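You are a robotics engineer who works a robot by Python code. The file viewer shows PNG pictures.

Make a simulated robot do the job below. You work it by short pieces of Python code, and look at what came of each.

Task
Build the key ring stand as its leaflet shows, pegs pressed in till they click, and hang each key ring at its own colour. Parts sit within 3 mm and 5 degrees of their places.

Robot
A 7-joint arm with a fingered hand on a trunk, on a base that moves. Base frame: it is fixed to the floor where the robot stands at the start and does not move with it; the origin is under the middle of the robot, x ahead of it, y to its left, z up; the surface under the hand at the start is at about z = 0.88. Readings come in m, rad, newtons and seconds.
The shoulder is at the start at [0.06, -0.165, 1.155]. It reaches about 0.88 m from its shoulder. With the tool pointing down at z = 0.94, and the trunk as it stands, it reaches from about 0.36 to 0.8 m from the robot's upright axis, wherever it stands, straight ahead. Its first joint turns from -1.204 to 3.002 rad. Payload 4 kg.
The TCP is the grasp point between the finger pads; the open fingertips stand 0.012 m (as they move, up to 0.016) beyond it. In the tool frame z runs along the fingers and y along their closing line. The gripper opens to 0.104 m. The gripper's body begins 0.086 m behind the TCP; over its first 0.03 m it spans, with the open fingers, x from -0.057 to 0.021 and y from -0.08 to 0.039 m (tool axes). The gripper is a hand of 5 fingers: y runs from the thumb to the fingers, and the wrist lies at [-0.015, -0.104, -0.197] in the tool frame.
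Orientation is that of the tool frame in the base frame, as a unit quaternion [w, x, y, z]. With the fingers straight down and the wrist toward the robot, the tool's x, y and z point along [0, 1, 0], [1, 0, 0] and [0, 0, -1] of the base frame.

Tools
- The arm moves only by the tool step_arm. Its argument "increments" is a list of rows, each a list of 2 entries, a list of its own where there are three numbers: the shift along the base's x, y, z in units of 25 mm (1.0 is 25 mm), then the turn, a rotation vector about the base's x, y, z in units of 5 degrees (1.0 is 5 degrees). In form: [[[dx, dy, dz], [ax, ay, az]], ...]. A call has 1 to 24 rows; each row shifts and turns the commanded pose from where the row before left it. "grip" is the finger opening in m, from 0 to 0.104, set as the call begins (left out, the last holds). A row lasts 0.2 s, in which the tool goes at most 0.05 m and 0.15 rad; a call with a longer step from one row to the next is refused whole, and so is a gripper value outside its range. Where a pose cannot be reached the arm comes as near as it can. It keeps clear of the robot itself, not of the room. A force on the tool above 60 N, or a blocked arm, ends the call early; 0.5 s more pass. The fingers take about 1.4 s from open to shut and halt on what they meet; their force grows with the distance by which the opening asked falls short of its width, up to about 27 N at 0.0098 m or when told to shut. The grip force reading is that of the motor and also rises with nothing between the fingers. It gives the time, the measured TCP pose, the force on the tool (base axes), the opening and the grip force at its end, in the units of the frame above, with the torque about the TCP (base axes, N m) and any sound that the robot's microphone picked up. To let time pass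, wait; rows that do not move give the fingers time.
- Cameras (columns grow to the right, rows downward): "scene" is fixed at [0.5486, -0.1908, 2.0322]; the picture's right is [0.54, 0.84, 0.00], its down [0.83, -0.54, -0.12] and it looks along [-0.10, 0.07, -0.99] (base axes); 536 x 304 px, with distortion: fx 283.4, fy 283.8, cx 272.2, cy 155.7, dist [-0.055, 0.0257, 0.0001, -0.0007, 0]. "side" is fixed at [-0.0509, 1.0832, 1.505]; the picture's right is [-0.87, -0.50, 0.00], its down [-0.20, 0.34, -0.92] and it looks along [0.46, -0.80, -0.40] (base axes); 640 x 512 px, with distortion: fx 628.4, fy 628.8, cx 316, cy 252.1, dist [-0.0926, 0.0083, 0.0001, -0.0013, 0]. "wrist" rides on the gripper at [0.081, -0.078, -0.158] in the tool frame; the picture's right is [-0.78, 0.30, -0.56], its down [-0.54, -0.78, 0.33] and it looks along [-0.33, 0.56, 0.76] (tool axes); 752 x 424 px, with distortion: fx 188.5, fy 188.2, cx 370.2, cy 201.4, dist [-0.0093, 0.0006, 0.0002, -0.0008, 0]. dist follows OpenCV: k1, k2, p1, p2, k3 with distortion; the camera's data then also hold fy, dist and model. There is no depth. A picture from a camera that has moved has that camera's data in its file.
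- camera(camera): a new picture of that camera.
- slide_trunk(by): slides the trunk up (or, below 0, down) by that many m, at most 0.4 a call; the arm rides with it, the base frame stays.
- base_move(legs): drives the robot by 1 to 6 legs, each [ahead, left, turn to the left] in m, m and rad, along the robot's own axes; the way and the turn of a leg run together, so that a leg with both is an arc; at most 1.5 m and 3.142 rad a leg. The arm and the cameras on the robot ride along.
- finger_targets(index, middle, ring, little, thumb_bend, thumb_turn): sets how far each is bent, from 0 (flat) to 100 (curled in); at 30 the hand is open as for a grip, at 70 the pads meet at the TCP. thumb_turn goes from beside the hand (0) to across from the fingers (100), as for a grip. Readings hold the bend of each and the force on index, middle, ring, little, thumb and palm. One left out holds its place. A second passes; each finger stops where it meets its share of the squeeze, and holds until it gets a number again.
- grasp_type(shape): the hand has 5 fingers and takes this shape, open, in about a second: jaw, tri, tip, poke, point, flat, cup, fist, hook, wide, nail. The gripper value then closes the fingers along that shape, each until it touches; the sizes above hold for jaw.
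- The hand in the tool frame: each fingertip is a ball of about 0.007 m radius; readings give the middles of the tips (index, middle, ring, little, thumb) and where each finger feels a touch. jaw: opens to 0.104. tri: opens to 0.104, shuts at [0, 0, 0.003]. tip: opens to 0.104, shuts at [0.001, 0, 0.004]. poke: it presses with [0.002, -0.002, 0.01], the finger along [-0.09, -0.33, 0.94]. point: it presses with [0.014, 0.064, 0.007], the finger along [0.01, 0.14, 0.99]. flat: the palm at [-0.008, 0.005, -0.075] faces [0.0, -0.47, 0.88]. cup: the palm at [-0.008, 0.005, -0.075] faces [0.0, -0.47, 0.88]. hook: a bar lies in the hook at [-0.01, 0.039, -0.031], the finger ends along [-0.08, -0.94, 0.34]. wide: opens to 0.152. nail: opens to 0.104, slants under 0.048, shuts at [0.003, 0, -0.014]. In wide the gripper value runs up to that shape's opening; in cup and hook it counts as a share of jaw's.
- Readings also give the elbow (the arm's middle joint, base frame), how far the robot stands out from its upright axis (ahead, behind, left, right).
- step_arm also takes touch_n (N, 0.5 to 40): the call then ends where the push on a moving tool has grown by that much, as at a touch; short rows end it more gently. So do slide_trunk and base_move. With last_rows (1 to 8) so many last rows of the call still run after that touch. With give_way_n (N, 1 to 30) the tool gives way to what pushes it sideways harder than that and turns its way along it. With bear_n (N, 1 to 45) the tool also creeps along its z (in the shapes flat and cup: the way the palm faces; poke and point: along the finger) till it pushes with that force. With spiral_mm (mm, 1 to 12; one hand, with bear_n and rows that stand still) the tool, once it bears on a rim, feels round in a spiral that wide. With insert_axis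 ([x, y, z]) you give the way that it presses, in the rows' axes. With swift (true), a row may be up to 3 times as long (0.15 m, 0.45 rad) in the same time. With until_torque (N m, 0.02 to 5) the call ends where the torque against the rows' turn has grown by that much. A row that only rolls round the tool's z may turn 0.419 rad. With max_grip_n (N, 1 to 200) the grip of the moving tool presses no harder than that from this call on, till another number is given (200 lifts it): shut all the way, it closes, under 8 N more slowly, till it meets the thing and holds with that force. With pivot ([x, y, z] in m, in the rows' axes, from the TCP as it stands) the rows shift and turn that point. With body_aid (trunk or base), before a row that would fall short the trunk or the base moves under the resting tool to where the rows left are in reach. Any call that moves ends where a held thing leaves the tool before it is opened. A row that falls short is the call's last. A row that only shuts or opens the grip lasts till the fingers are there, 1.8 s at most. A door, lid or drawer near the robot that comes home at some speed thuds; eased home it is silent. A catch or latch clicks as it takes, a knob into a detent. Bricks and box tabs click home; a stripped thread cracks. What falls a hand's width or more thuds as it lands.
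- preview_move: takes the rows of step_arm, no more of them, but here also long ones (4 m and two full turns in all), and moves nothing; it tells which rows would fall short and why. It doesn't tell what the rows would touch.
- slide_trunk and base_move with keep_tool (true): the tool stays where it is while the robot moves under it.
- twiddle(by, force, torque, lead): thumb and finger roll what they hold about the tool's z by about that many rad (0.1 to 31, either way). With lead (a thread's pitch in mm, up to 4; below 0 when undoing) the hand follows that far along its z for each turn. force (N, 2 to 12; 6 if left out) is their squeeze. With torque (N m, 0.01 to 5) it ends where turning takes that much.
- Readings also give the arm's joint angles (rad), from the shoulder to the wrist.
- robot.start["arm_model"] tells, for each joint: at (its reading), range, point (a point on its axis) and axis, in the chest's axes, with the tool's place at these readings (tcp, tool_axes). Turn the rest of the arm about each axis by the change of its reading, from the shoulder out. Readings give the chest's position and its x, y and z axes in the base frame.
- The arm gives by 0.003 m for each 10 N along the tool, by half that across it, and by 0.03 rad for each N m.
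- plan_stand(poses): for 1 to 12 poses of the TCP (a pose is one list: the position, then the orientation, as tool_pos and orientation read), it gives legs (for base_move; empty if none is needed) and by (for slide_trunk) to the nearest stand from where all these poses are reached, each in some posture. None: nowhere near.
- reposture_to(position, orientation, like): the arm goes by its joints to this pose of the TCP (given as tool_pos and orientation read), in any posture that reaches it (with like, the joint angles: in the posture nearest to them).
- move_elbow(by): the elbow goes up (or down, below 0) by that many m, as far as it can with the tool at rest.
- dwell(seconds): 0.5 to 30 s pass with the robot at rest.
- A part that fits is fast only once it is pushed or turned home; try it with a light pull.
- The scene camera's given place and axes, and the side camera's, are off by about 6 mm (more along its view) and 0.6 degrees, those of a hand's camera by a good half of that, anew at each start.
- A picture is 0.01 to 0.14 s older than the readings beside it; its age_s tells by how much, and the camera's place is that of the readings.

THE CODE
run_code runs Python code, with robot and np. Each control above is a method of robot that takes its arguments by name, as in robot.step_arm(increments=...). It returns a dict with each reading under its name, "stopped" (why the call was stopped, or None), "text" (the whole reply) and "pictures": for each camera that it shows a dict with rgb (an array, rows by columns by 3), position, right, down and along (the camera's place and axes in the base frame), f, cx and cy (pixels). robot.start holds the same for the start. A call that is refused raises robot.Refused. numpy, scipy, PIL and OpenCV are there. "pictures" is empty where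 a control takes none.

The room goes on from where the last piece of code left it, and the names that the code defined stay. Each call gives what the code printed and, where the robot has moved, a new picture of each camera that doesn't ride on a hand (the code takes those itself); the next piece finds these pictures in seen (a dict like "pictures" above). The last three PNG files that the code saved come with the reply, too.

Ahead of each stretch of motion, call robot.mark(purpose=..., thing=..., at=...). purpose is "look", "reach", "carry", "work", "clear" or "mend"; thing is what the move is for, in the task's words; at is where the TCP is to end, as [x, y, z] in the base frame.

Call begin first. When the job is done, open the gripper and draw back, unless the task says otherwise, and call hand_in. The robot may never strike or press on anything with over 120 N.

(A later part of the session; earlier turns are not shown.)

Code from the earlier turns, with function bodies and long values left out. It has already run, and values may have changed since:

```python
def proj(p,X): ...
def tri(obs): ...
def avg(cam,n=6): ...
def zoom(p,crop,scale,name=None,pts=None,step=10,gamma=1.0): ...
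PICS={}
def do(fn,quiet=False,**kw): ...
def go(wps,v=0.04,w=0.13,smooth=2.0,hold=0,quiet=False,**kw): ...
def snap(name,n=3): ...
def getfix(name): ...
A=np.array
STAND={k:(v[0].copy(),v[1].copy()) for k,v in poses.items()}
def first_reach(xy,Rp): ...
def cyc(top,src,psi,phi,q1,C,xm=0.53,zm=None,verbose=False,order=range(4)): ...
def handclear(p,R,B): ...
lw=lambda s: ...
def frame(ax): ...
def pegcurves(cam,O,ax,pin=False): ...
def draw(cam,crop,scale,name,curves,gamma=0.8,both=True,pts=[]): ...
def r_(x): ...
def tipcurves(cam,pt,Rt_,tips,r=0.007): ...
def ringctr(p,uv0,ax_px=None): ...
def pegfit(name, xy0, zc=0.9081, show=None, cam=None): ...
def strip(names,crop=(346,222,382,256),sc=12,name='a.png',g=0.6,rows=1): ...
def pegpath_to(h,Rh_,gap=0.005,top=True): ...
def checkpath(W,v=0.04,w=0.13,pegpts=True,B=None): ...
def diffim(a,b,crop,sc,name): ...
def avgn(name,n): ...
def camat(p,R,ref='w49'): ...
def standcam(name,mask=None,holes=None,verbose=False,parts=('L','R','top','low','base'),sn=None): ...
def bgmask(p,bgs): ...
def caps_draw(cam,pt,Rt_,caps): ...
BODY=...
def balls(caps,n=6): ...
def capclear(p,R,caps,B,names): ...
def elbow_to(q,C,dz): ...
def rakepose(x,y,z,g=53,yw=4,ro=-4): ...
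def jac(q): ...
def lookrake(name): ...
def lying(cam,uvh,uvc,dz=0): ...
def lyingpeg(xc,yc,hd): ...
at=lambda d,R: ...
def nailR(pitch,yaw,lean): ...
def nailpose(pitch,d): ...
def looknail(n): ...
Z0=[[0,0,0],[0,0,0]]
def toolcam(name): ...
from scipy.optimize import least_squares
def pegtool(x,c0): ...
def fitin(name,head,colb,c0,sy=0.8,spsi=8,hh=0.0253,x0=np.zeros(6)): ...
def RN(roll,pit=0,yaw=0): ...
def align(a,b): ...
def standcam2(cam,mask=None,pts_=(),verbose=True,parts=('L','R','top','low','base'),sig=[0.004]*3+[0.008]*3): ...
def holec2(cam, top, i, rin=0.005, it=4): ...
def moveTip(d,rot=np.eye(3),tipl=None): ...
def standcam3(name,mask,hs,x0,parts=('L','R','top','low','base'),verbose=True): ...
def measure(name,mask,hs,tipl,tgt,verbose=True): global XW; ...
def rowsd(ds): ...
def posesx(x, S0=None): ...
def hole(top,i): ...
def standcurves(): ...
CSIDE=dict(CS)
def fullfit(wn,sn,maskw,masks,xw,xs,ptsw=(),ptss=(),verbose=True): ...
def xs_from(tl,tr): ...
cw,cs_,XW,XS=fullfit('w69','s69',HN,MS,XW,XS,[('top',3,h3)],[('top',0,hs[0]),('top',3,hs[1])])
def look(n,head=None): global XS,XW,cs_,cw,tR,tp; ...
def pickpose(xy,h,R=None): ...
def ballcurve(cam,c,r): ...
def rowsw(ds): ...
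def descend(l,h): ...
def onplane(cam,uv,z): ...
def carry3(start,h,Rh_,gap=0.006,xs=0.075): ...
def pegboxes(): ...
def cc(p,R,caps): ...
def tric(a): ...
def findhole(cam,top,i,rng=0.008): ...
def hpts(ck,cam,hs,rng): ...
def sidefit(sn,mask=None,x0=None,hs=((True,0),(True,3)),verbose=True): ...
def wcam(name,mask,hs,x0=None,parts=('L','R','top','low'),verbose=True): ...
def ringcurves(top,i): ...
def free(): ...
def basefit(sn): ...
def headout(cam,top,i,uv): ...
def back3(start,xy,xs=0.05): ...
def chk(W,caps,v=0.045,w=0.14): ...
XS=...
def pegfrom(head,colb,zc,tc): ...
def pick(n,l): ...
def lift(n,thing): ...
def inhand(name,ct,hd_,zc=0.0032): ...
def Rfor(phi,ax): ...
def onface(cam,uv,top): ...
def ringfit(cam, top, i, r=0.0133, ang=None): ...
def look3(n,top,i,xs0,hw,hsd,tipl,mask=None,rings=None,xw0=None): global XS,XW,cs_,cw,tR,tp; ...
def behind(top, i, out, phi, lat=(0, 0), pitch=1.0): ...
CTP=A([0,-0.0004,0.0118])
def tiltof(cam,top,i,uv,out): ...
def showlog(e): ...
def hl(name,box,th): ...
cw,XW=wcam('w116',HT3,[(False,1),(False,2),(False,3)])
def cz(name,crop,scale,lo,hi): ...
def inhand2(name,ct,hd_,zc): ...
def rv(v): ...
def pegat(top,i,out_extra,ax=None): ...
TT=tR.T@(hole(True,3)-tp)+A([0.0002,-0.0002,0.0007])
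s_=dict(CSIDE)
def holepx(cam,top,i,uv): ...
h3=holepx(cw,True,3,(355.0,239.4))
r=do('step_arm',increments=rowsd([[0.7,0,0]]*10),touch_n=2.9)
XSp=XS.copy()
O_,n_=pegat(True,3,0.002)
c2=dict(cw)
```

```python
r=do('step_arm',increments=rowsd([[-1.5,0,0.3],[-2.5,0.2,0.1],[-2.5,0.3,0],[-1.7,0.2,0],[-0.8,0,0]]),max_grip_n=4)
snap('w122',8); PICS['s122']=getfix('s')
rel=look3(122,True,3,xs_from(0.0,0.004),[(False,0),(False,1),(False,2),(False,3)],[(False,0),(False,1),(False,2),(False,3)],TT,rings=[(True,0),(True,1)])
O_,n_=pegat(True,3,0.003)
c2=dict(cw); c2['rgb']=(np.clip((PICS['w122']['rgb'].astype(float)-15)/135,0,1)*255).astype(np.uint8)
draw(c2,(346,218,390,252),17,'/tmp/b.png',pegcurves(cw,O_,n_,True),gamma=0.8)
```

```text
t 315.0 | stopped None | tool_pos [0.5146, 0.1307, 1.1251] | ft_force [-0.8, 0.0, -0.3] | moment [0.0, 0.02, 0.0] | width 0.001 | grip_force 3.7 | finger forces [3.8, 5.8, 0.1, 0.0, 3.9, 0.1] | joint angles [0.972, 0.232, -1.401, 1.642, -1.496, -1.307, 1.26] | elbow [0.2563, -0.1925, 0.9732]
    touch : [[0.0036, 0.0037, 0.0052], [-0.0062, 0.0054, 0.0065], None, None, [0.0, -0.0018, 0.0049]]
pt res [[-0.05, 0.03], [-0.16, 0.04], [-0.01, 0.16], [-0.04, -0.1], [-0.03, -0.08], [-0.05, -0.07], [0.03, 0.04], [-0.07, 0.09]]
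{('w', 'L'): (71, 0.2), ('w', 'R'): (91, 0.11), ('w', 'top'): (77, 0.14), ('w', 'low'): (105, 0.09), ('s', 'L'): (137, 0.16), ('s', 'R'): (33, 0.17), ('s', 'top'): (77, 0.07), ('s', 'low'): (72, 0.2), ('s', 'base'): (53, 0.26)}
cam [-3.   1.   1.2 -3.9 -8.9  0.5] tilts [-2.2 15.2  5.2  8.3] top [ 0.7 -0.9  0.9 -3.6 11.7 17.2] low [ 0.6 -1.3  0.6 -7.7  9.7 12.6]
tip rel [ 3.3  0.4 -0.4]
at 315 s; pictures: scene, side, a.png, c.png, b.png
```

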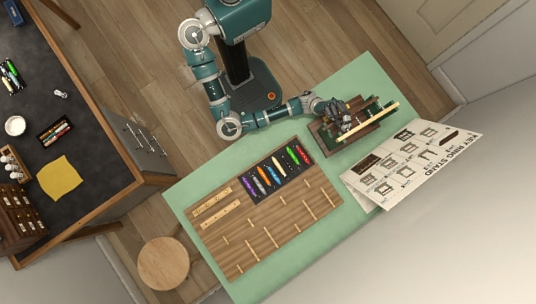

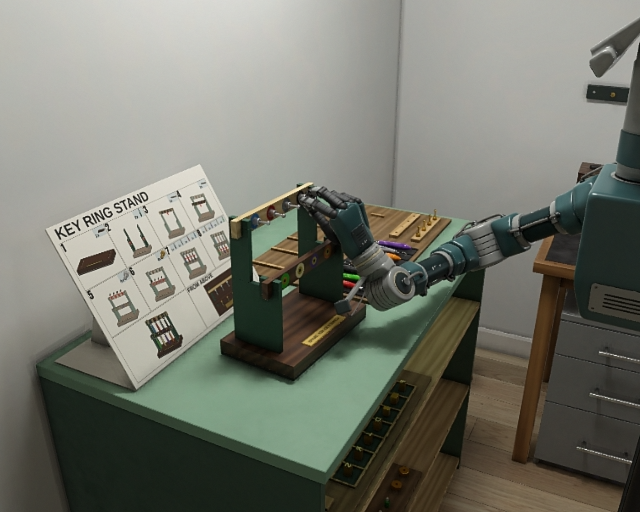

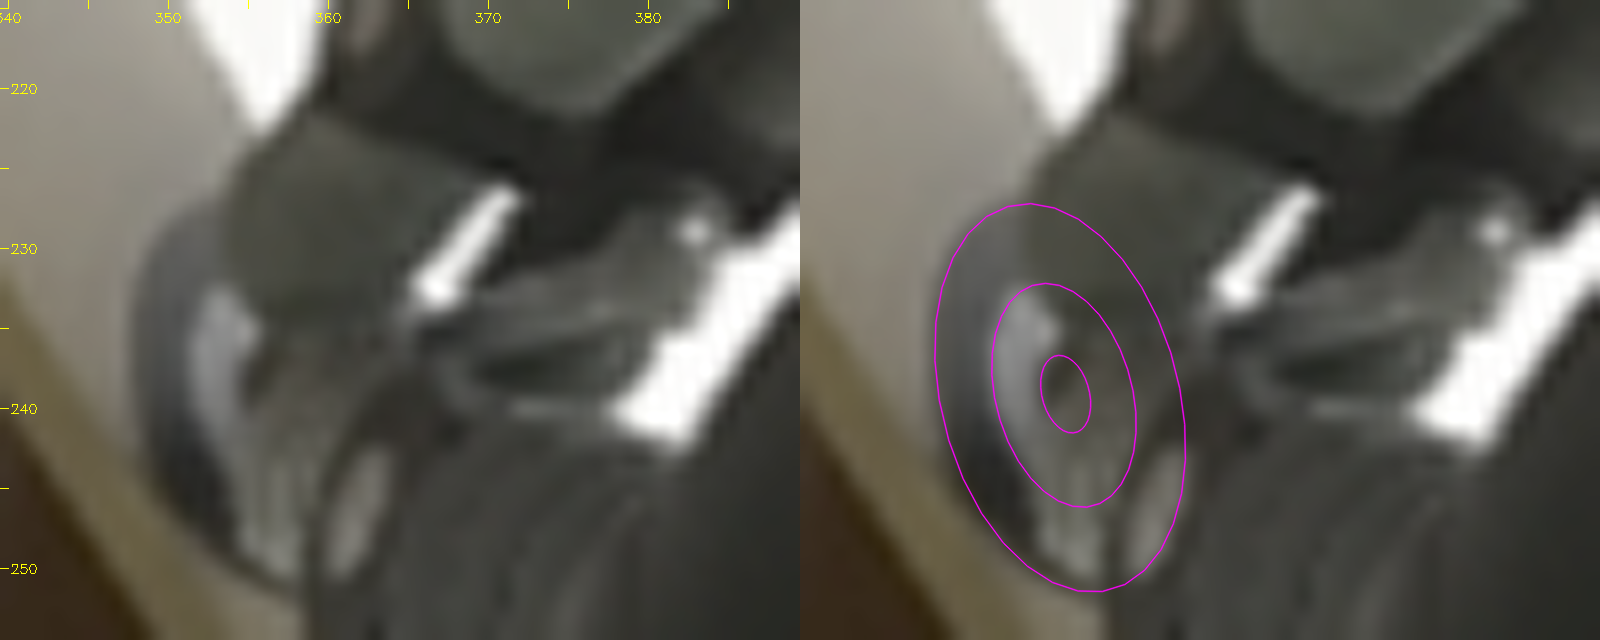

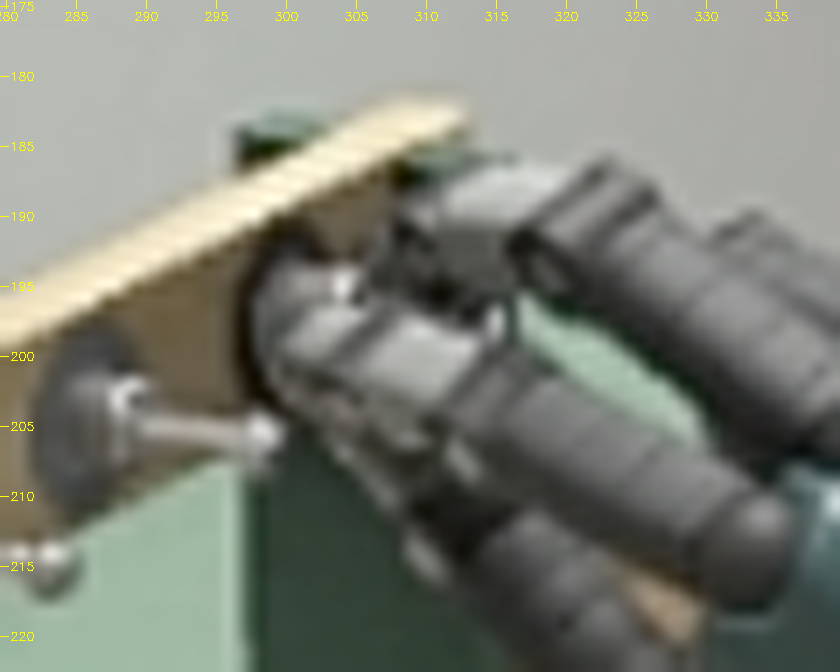

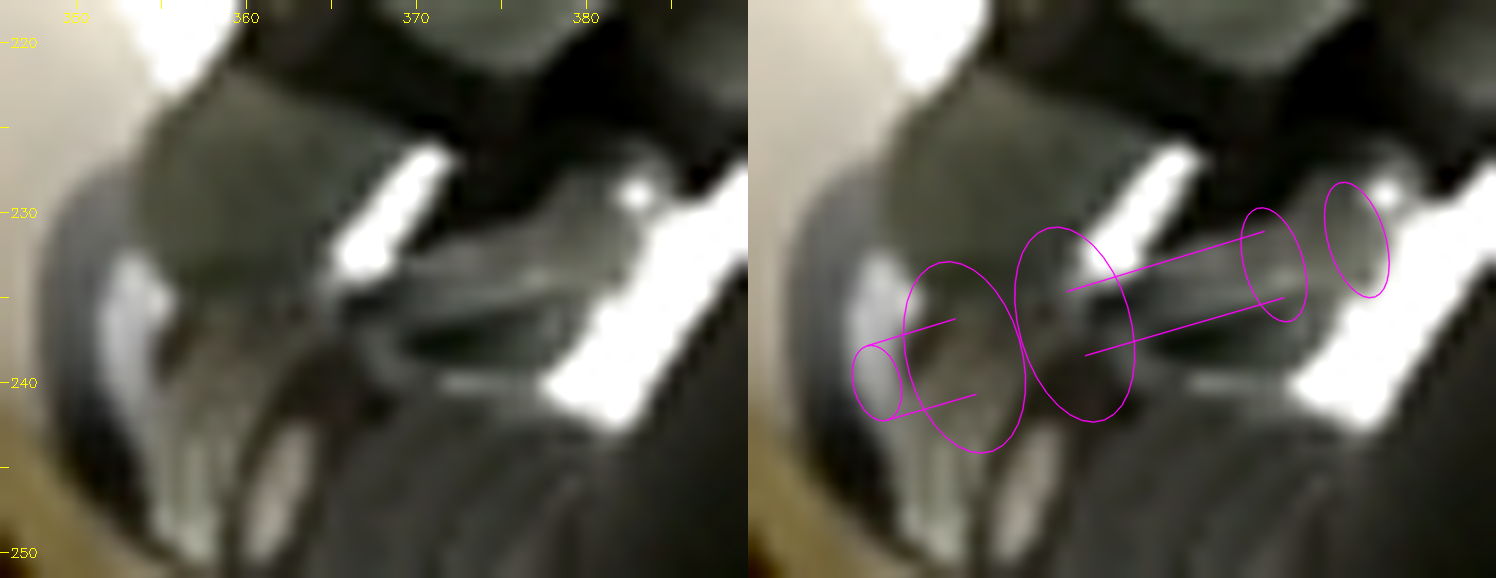

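```python
r=do('step_arm',increments=rowsd([[-1.5,0.2,0],[-1.3,0.2,0]]))
r=do('step_arm',increments=[Z0],grip=0.022)
print(r['fingertips'],r.get('heard'))
snap('w123',8); PICS['s123']=getfix('s')
rel=look3(123,True,3,xs_from(0.0,0.0),[(False,0),(False,1),(False,2),(False,3)],[(False,0),(False,1),(False,2),(False,3)],TT,rings=[(True,0),(True,1)])
O_,n_=pegat(True,3,0.003)
c2=dict(cw); c2['rgb']=(np.clip((PICS['w123']['rgb'].astype(float)-15)/165,0,1)*255).astype(np.uint8)
draw(c2,(346,218,390,252),17,'/tmp/b.png',pegcurves(cw,O_,n_,True),gamma=0.8)
```

```text
t 315.9 | stopped None | tool_pos [0.5108, 0.13, 1.1257] | ft_force [-0.6, -0.7, -0.8] | moment [-0.01, 0.0, 0.01] | width 0.0004 | grip_force 2.8 | finger forces [5.0, 6.9, 0.0, 0.0, 2.9, 0.1] | joint angles [0.967, 0.234, -1.401, 1.656, -1.497, -1.309, 1.25] | elbow [0.258, -0.1937, 0.9703]
    touch : [[0.004, 0.005, 0.0052], [-0.0049, 0.006, 0.0071], None, None, [0.0008, -0.0026, 0.0055]]
t 317.1 | stopped None | tool_pos [0.5111, 0.1299, 1.126] | ft_force [0.2, 0.8, -0.8] | moment [0.02, -0.01, -0.02] | width 0.0239 | grip_force 0.0 | finger forces [0.1, 0.0, 0.1, 0.0, 0.0, 0.0] | joint angles [0.967, 0.234, -1.401, 1.655, -1.497, -1.309, 1.251] | elbow [0.2546, -0.1963, 0.9709]
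    mean force : [-0.02, 0.22, -0.3]
[[0.0075, 0.0179, 0.0039], [-0.0088, 0.0178, 0.003], [-0.0251, -0.0073, -0.0568], [-0.0371, -0.0085, -0.0626], [0.0001, -0.0193, 0.0038]] None
pt res [[-0.06, -0.0], [-0.04, 0.07], [-0.06, 0.16], [-0.12, -0.1], [-0.06, -0.03], [0.12, -0.03], [-0.03, 0.15], [-0.07, 0.08]]
{('w', 'L'): (74, 0.18), ('w', 'R'): (94, 0.13), ('w', 'top'): (74, 0.13), ('w', 'low'): (105, 0.12), ('s', 'L'): (134, 0.19), ('s', 'R'): (35, 0.19), ('s', 'top'): (79, 0.08), ('s', 'low'): (72, 0.16), ('s', 'base'): (51, 0.25)}
cam [-1.9  1.3  1.  -3.9 -9.1 -0.7] tilts [-2.2 -1.4 -0.5  1.8] top [ -1.3   0.4   0.2   0.1 -19.5  -2.1] low [-0.6 -0.3 -0.3 -1.7 -6.8  1.4]
tip rel [ 3.1 -1.2  0.9]
at 317 s; pictures: scene, side, a.png, c.png, b.png
```

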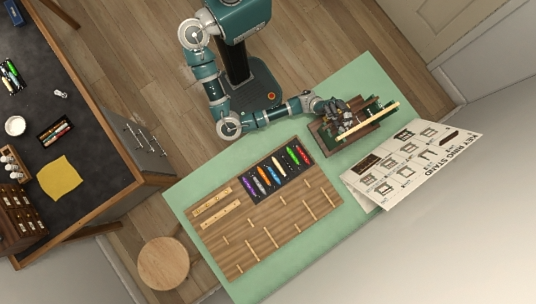

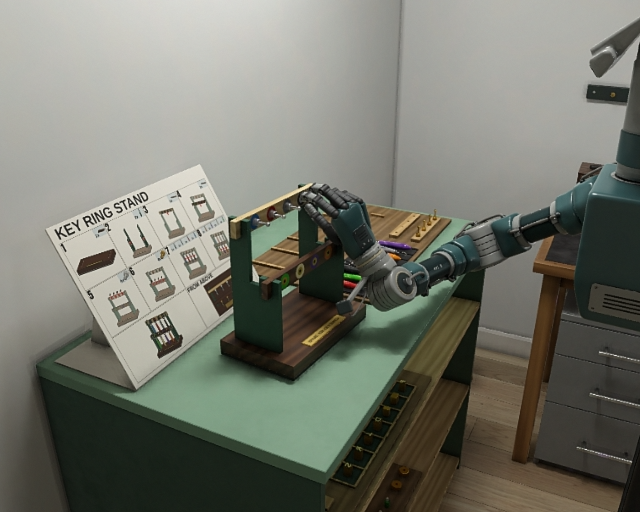

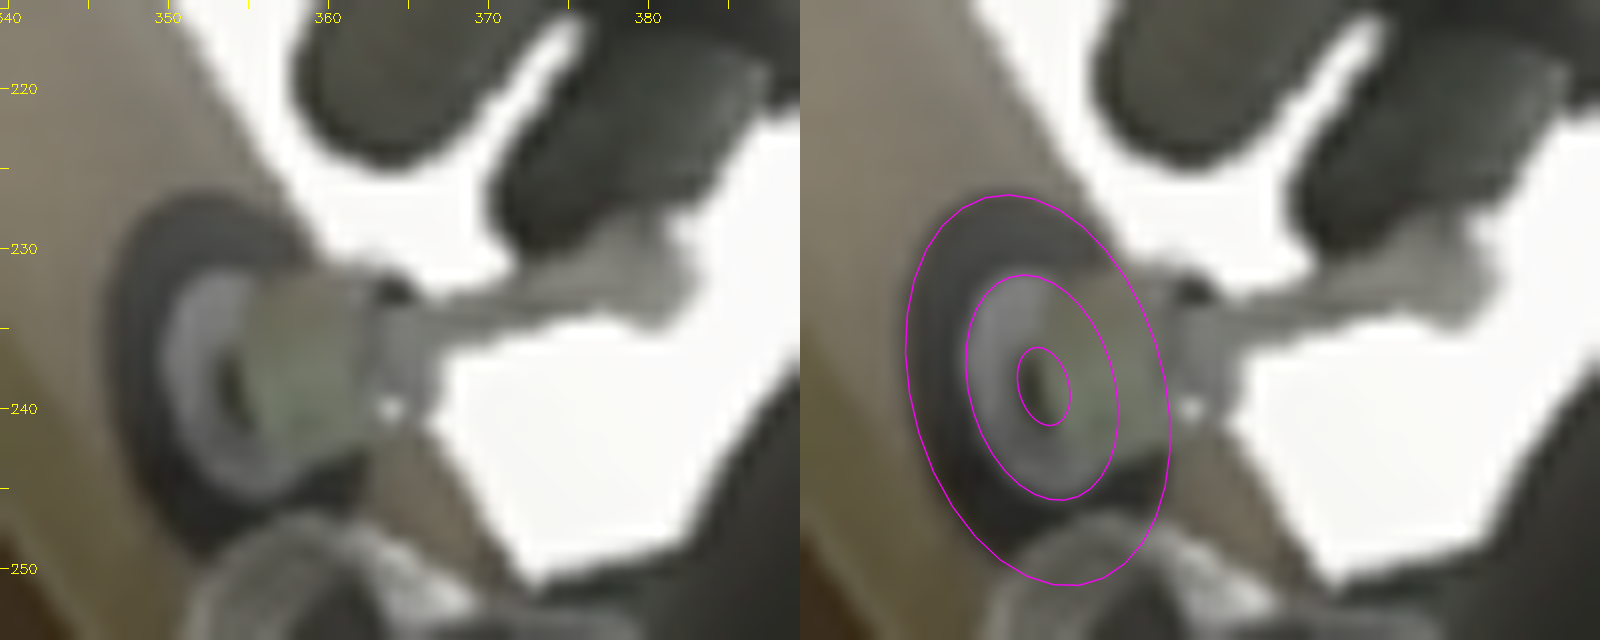

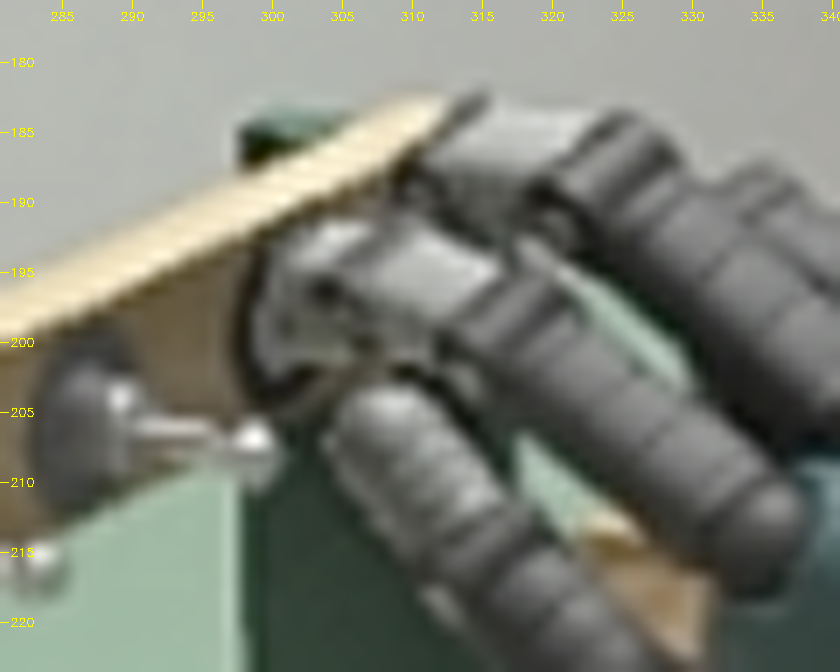

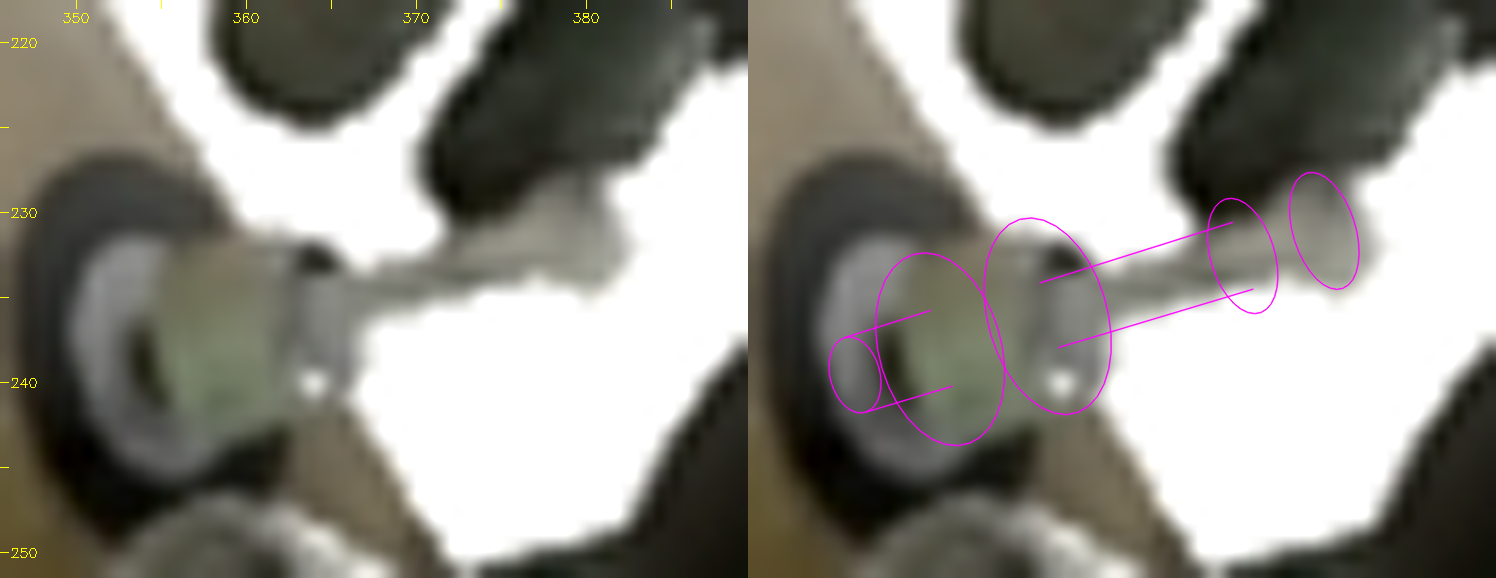

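```python
w_=behind(True,3,0.0152,-25,lat=(0,0.0))
_=chk([w_],BODY+tric(0.0187),v=0.02,w=0.09)
robot.mark(purpose='work',thing='silver peg',at=[float(x) for x in np.round(w_[0],4)])
r=go([w_],v=0.02,w=0.09)
snap('w124',8); PICS['s124']=getfix('s')
print(CTP)
rel=look3(124,True,3,XS,[(False,0),(False,1),(False,2),(False,3)],[(False,0),(False,1),(False,2),(False,3)],CTP)
O_,n_=pegat(True,3,0.0045)
c2=dict(cw); c2['rgb']=(np.clip((PICS['w124']['rgb'].astype(float)-15)/165,0,1)*255).astype(np.uint8)
draw(c2,(346,218,390,252),17,'/tmp/b.png',pegcurves(cw,O_,n_,True),gamma=0.8)
```

```text
6 err 0.0000 margin 0.58 [0.034 0.023 0.184] [ 0.98  0.36 -1.33  1.93 -1.1  -1.12  1.11] elbow [ 0.25  -0.235  0.983]
[0.5, 4.4, 7.5, 10.6, 12.9, 13.6]
t 318.6 | stopped None | tool_pos [0.5013, 0.1331, 1.1266] | ft_force [-0.1, 1.4, -0.1] | moment [0.02, -0.03, 0.0] | width 0.0239 | grip_force 0.0 | finger forces [0.1, 0.0, 0.0, 0.0, 0.0, 0.0] | joint angles [0.97, 0.351, -1.321, 1.93, -1.101, -1.115, 1.1] | elbow [0.2482, -0.231, 0.9807]
   err mm [ 0.4 -0.3 -0.6] deg [0.01 0.13 0.04]
[ 0.     -0.0004  0.0118]
pt res [[-0.08, -0.19], [-0.01, -0.01], [0.08, 0.11], [0.02, 0.04], [-0.15, -0.03], [-0.05, -0.09], [0.12, -0.06], [-0.19, 0.08], [0.05, 0.05], [-0.06, 0.3], [0.13, -0.01]]
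{('w', 'L'): (176, 0.19), ('w', 'R'): (118, 0.14), ('w', 'top'): (111, 0.08), ('w', 'low'): (95, 0.07), ('s', 'L'): (136, 0.2), ('s', 'R'): (58, 0.16), ('s', 'top'): (82, 0.12), ('s', 'low'): (83, 0.18), ('s', 'base'): (66, 0.21)}
cam [ -1.6   1.8   0.9  -0.4 -14.   -5.1] tilts [-1.7 -2.5 -0.4  0.6] top [ -1.3   0.3   0.2  -0.1 -19.7  -3.3] low [-0.8 -0.2 -0.1  0.9 -8.9  0.7]
tip rel [-14.6   1.   -0.2]
at 319 s; pictures: scene, side, a.png, c.png, b.png
```

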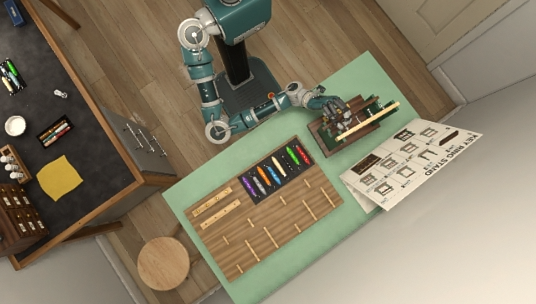

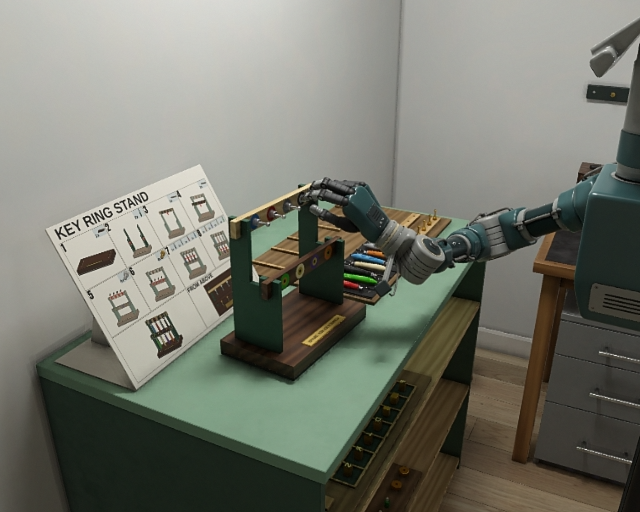

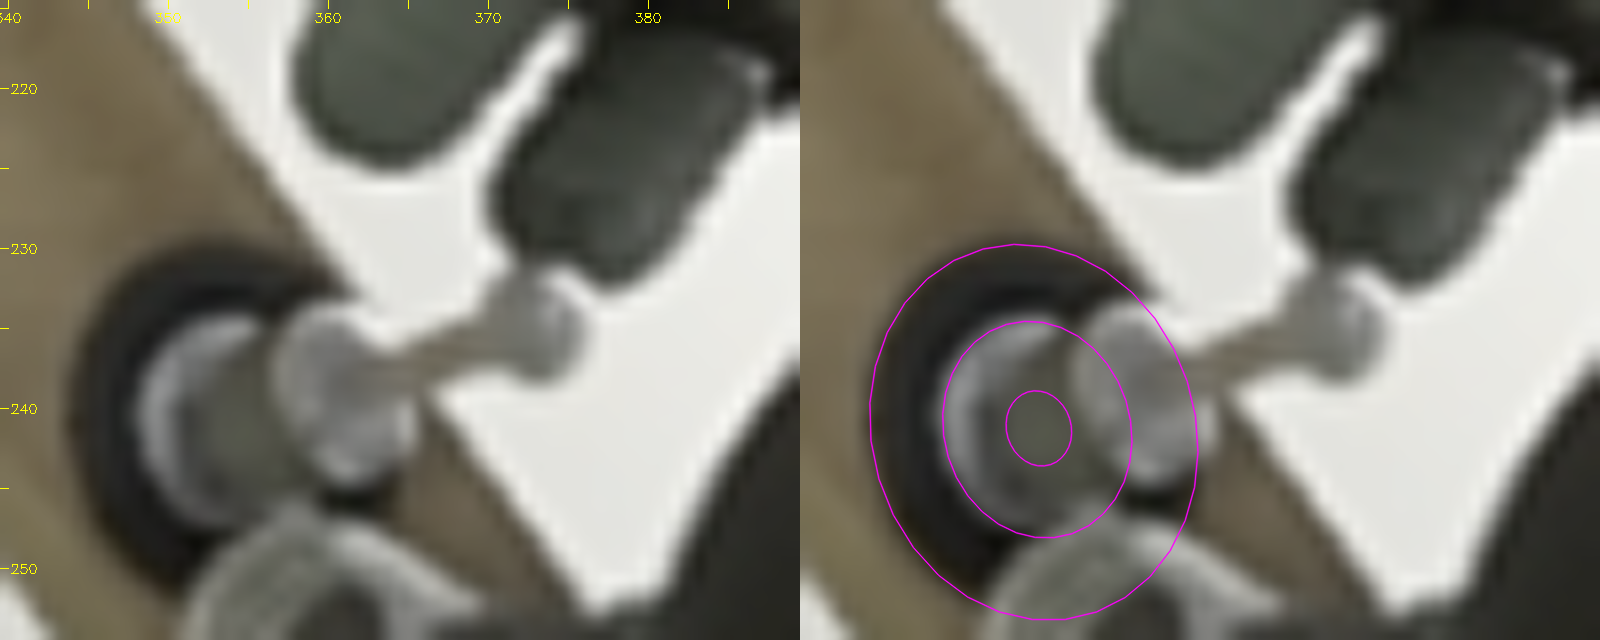

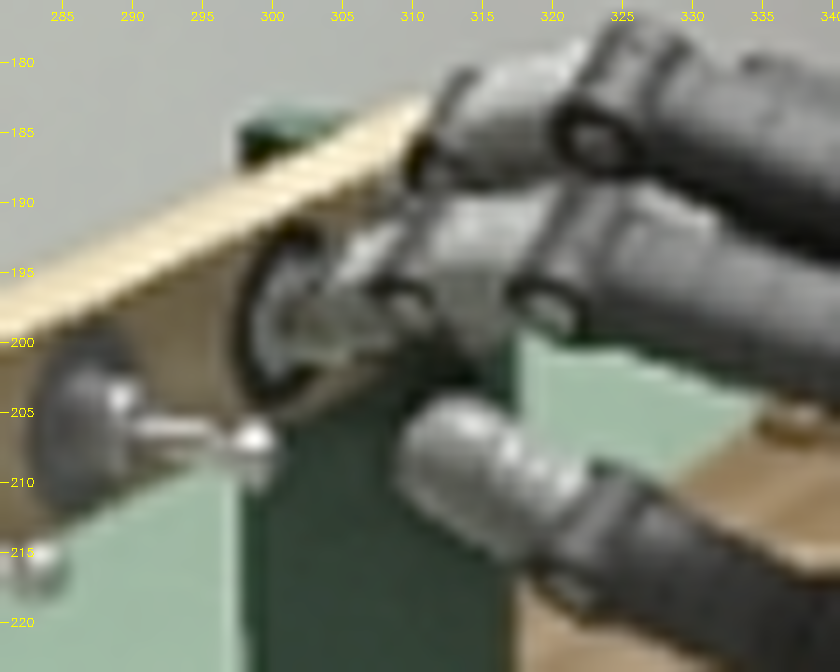

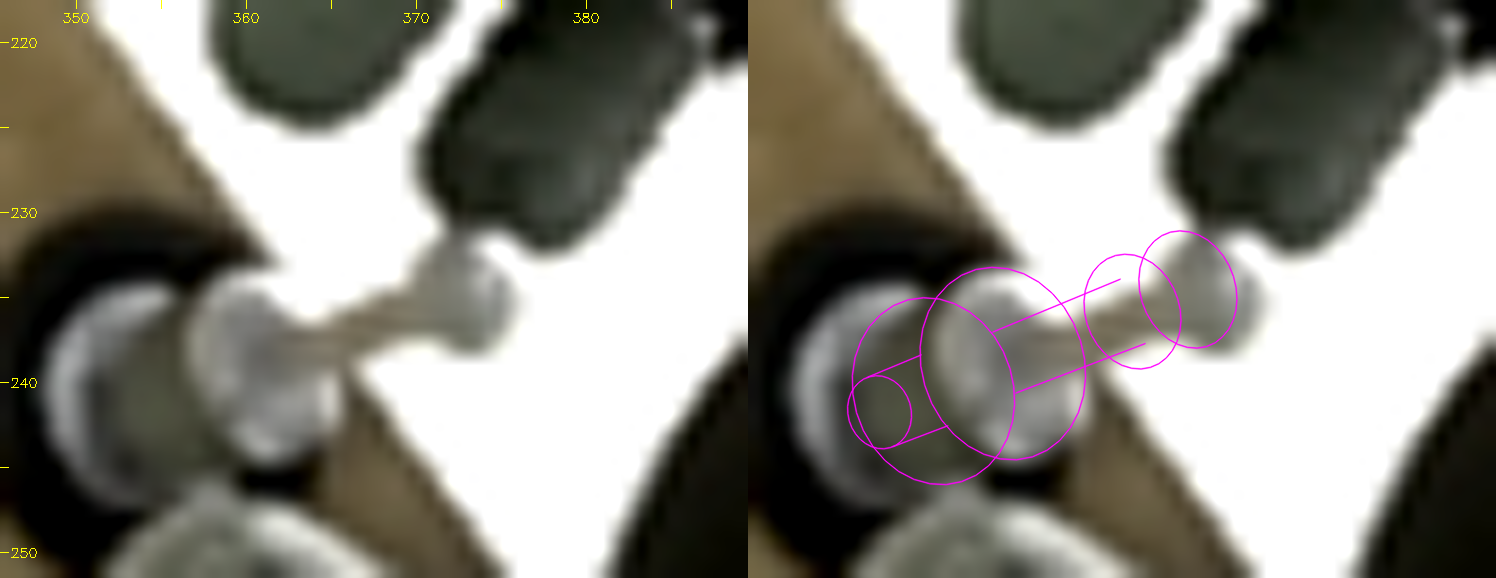

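```python
r=do('step_arm',increments=rowsd([[-0.7,-1.2,0.0],[0,0,0],[0,0,0]]),grip=0.0,max_grip_n=3)
print(r['fingertips'])
snap('w125',8); PICS['s125']=getfix('s')
rel=look3(125,True,3,XS,[(False,0),(False,1),(False,2),(False,3)],[(False,0),(False,1),(False,2),(False,3)],CTP)
O_,n_=pegat(True,3,0.0045)
c2=dict(cw); c2['rgb']=(np.clip((PICS['w125']['rgb'].astype(float)-15)/165,0,1)*255).astype(np.uint8)
draw(c2,(346,218,390,252),17,'/tmp/b.png',pegcurves(cw,O_,n_,True),gamma=0.8)
```

```text
t 319.7 | stopped None | tool_pos [0.5008, 0.1295, 1.1261] | ft_force [0.0, -0.4, -0.6] | moment [-0.03, -0.01, 0.0] | width 0.0029 | grip_force 0.1 | finger forces [0.0, 0.2, 0.0, 0.0, 0.0, 0.0] | joint angles [0.969, 0.356, -1.321, 1.936, -1.101, -1.117, 1.1] | elbow [0.2495, -0.232, 0.9783]
    mean force : [0.16, -0.2, 0.1]
[[0.0091, 0.0092, 0.0039], [-0.0092, 0.0067, 0.0044], [-0.0251, -0.0073, -0.0568], [-0.0371, -0.0085, -0.0626], [0.0007, -0.0083, 0.0023]]
pt res [[-0.06, -0.09], [0.01, 0.05], [0.07, -0.02], [0.11, 0.13], [-0.18, -0.1], [-0.01, -0.06], [0.2, 0.06], [-0.1, 0.02], [0.02, 0.12], [-0.06, 0.06], [0.23, -0.02]]
{('w', 'L'): (185, 0.19), ('w', 'R'): (130, 0.12), ('w', 'top'): (112, 0.05), ('w', 'low'): (110, 0.06), ('s', 'L'): (136, 0.22), ('s', 'R'): (58, 0.18), ('s', 'top'): (82, 0.1), ('s', 'low'): (83, 0.2), ('s', 'base'): (68, 0.2)}
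cam [-2.6  0.6  1.9 -0.9 -6.9 -1.1] tilts [-0.8 -2.9 -2.3 -1. ] top [ -1.1   0.7   0.1   1.  -10.   -3.6] low [-0.8 -0.  -0.1  1.1 -4.1 -0.2]
tip rel [-15.1  -1.3  -0.6]
at 320 s; pictures: scene, side, a.png, c.png, b.png
```

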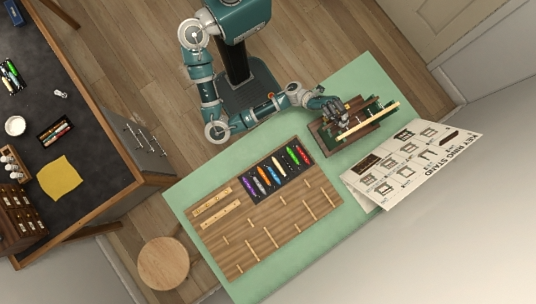

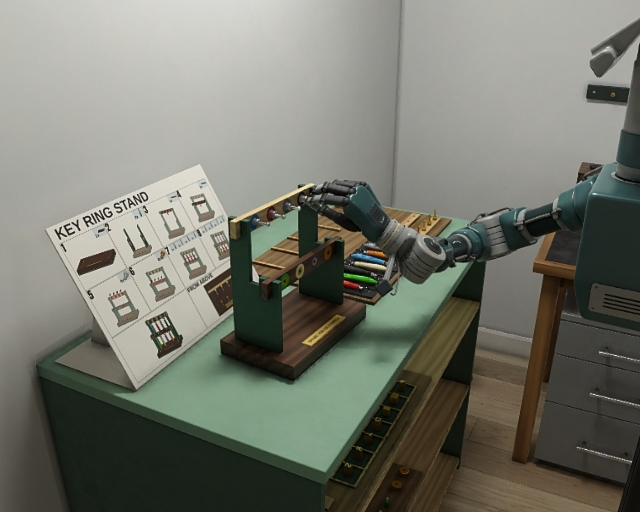

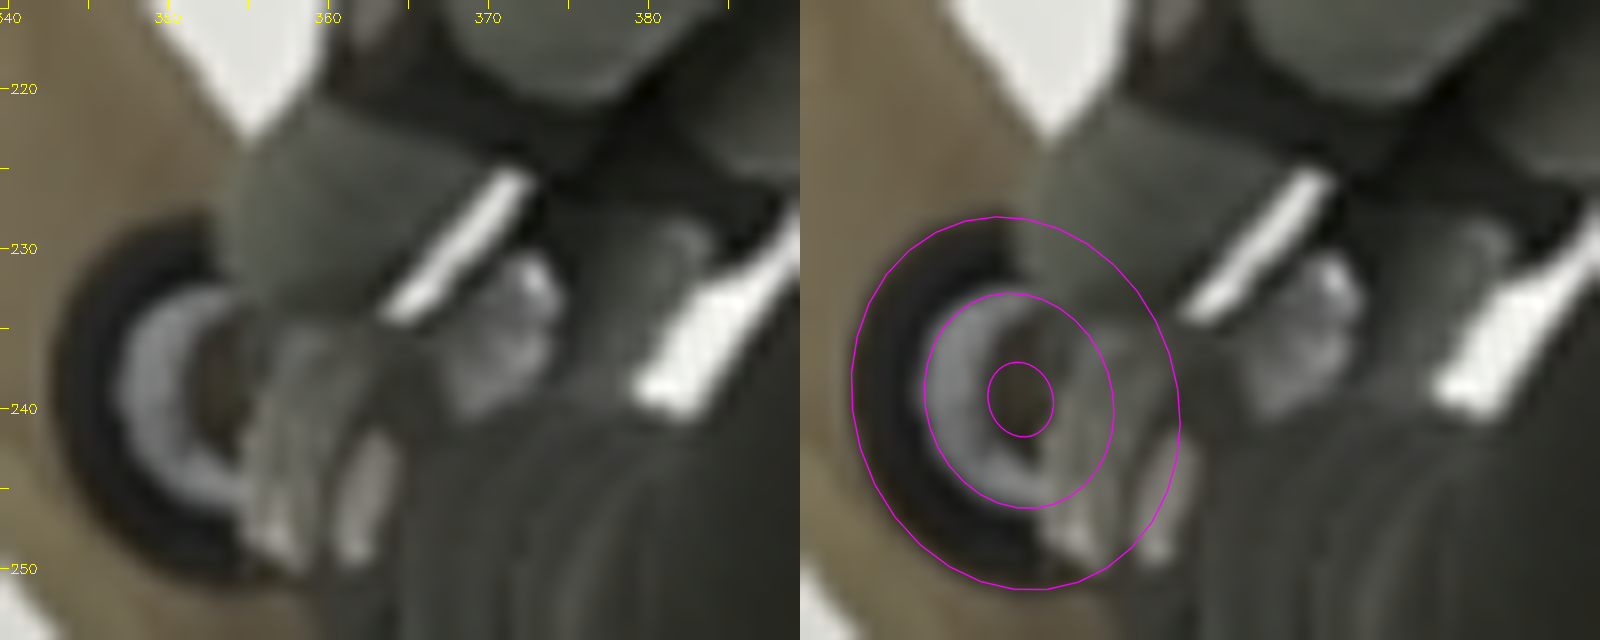

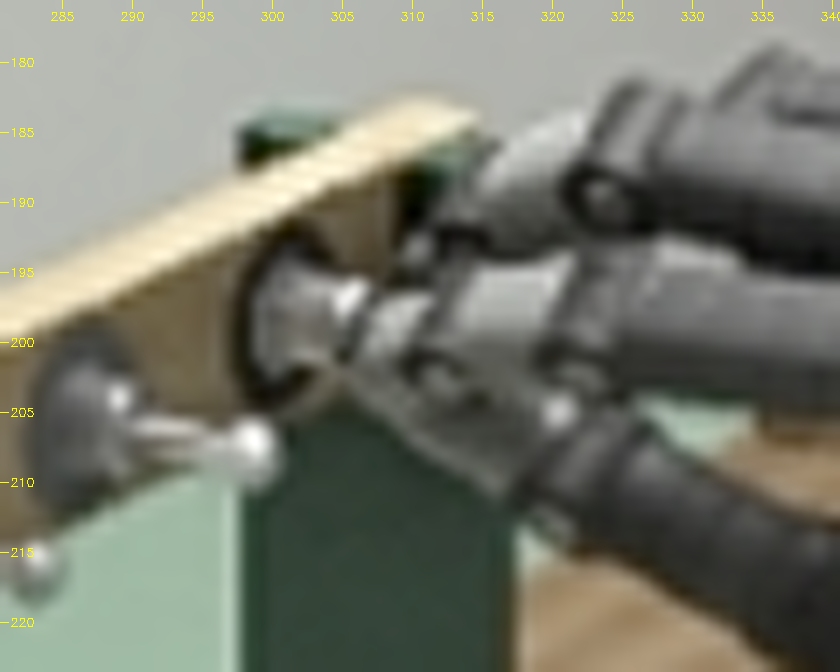

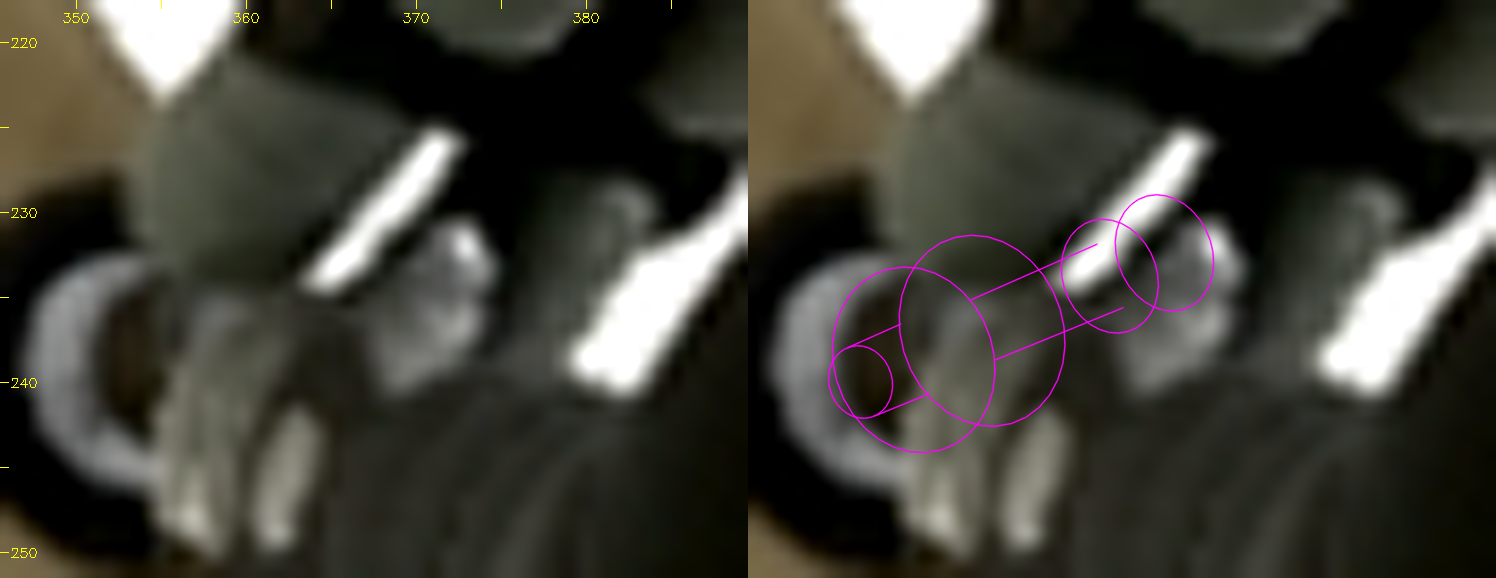

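```python
r=do('step_arm',increments=rowsd([[0.3,0.7,0],[0.7,0.3,0],[1.2,0,0]]+[[1.5,-0.12,0]]*8+[[1.0,0,0]]*6),touch_n=4.0)
print(r['fingertips'],r.get('heard'))
snap('w126',8); PICS['s126']=getfix('s')
rel=look3(126,True,3,xs_from(0.028,0.035),[(False,0),(False,1),(False,2),(False,3)],[(False,0),(False,1),(False,2),(False,3)],CTP)
O_,n_=pegat(True,3,0.003)
c2=dict(cw); c2['rgb']=(np.clip((PICS['w126']['rgb'].astype(float)-15)/165,0,1)*255).astype(np.uint8)
draw(c2,(346,218,390,252),17,'/tmp/b.png',pegcurves(cw,O_,n_,True),gamma=0.8)
```

```text
t 323.1 | stopped stopped in row 13: the force on the tool changed by as much as was asked; the commanded pose now lies on the row's line, as far along as the tool got | tool_pos [0.5124, 0.1284, 1.1273] | ft_force [-2.4, 0.1, 0.7] | moment [-0.02, 0.02, 0.01] | width 0.0001 | grip_force 3.1 | finger forces [1.4, 1.2, 0.0, 0.1, 1.6, 0.1] | joint angles [0.986, 0.354, -1.323, 1.901, -1.098, -1.103, 1.129] | elbow [0.2528, -0.2332, 0.9872]
    touch : [[0.0041, 0.0067, 0.0051], [-0.0037, 0.0082, -0.0032], None, None, [0.0002, 0.0044, 0.0033]]
    stopped in row 13 : the force on the tool changed by as much as was asked; the commanded pose now lies on the row's line, as far along as the tool got
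[[0.008, 0.005, 0.004], [-0.0088, 0.0026, 0.0036], [-0.0245, -0.006, -0.0599], [-0.0357, -0.0084, -0.066], [-0.0006, -0.0028, 0.0022]] None
pt res [[-0.16, -0.27], [-0.09, 0.04], [0.03, 0.23], [0.08, 0.35], [-0.21, -0.05], [-0.02, -0.05], [-0.18, 0.04], [-0.06, 0.15], [0.04, 0.03], [-0.06, 0.06], [0.13, -0.04]]
{('w', 'L'): (153, 0.16), ('w', 'R'): (122, 0.09), ('w', 'top'): (103, 0.06), ('w', 'low'): (138, 0.24), ('s', 'L'): (145, 0.18), ('s', 'R'): (58, 0.13), ('s', 'top'): (82, 0.12), ('s', 'low'): (82, 0.19), ('s', 'base'): (67, 0.22)}
cam [-2.4  1.5  1.8 -0.5 -6.  -1.2] tilts [25.4 36.1 -4.2 -3.6] top [ 6.7  1.3  0.9 -1.   6.   9.2] low [ 3.7  0.3  2.7 -2.4 16.5  5.7]
tip rel [-12.7  -1.7  -1. ]
at 323 s; pictures: scene, side, a.png, c.png, b.png
```

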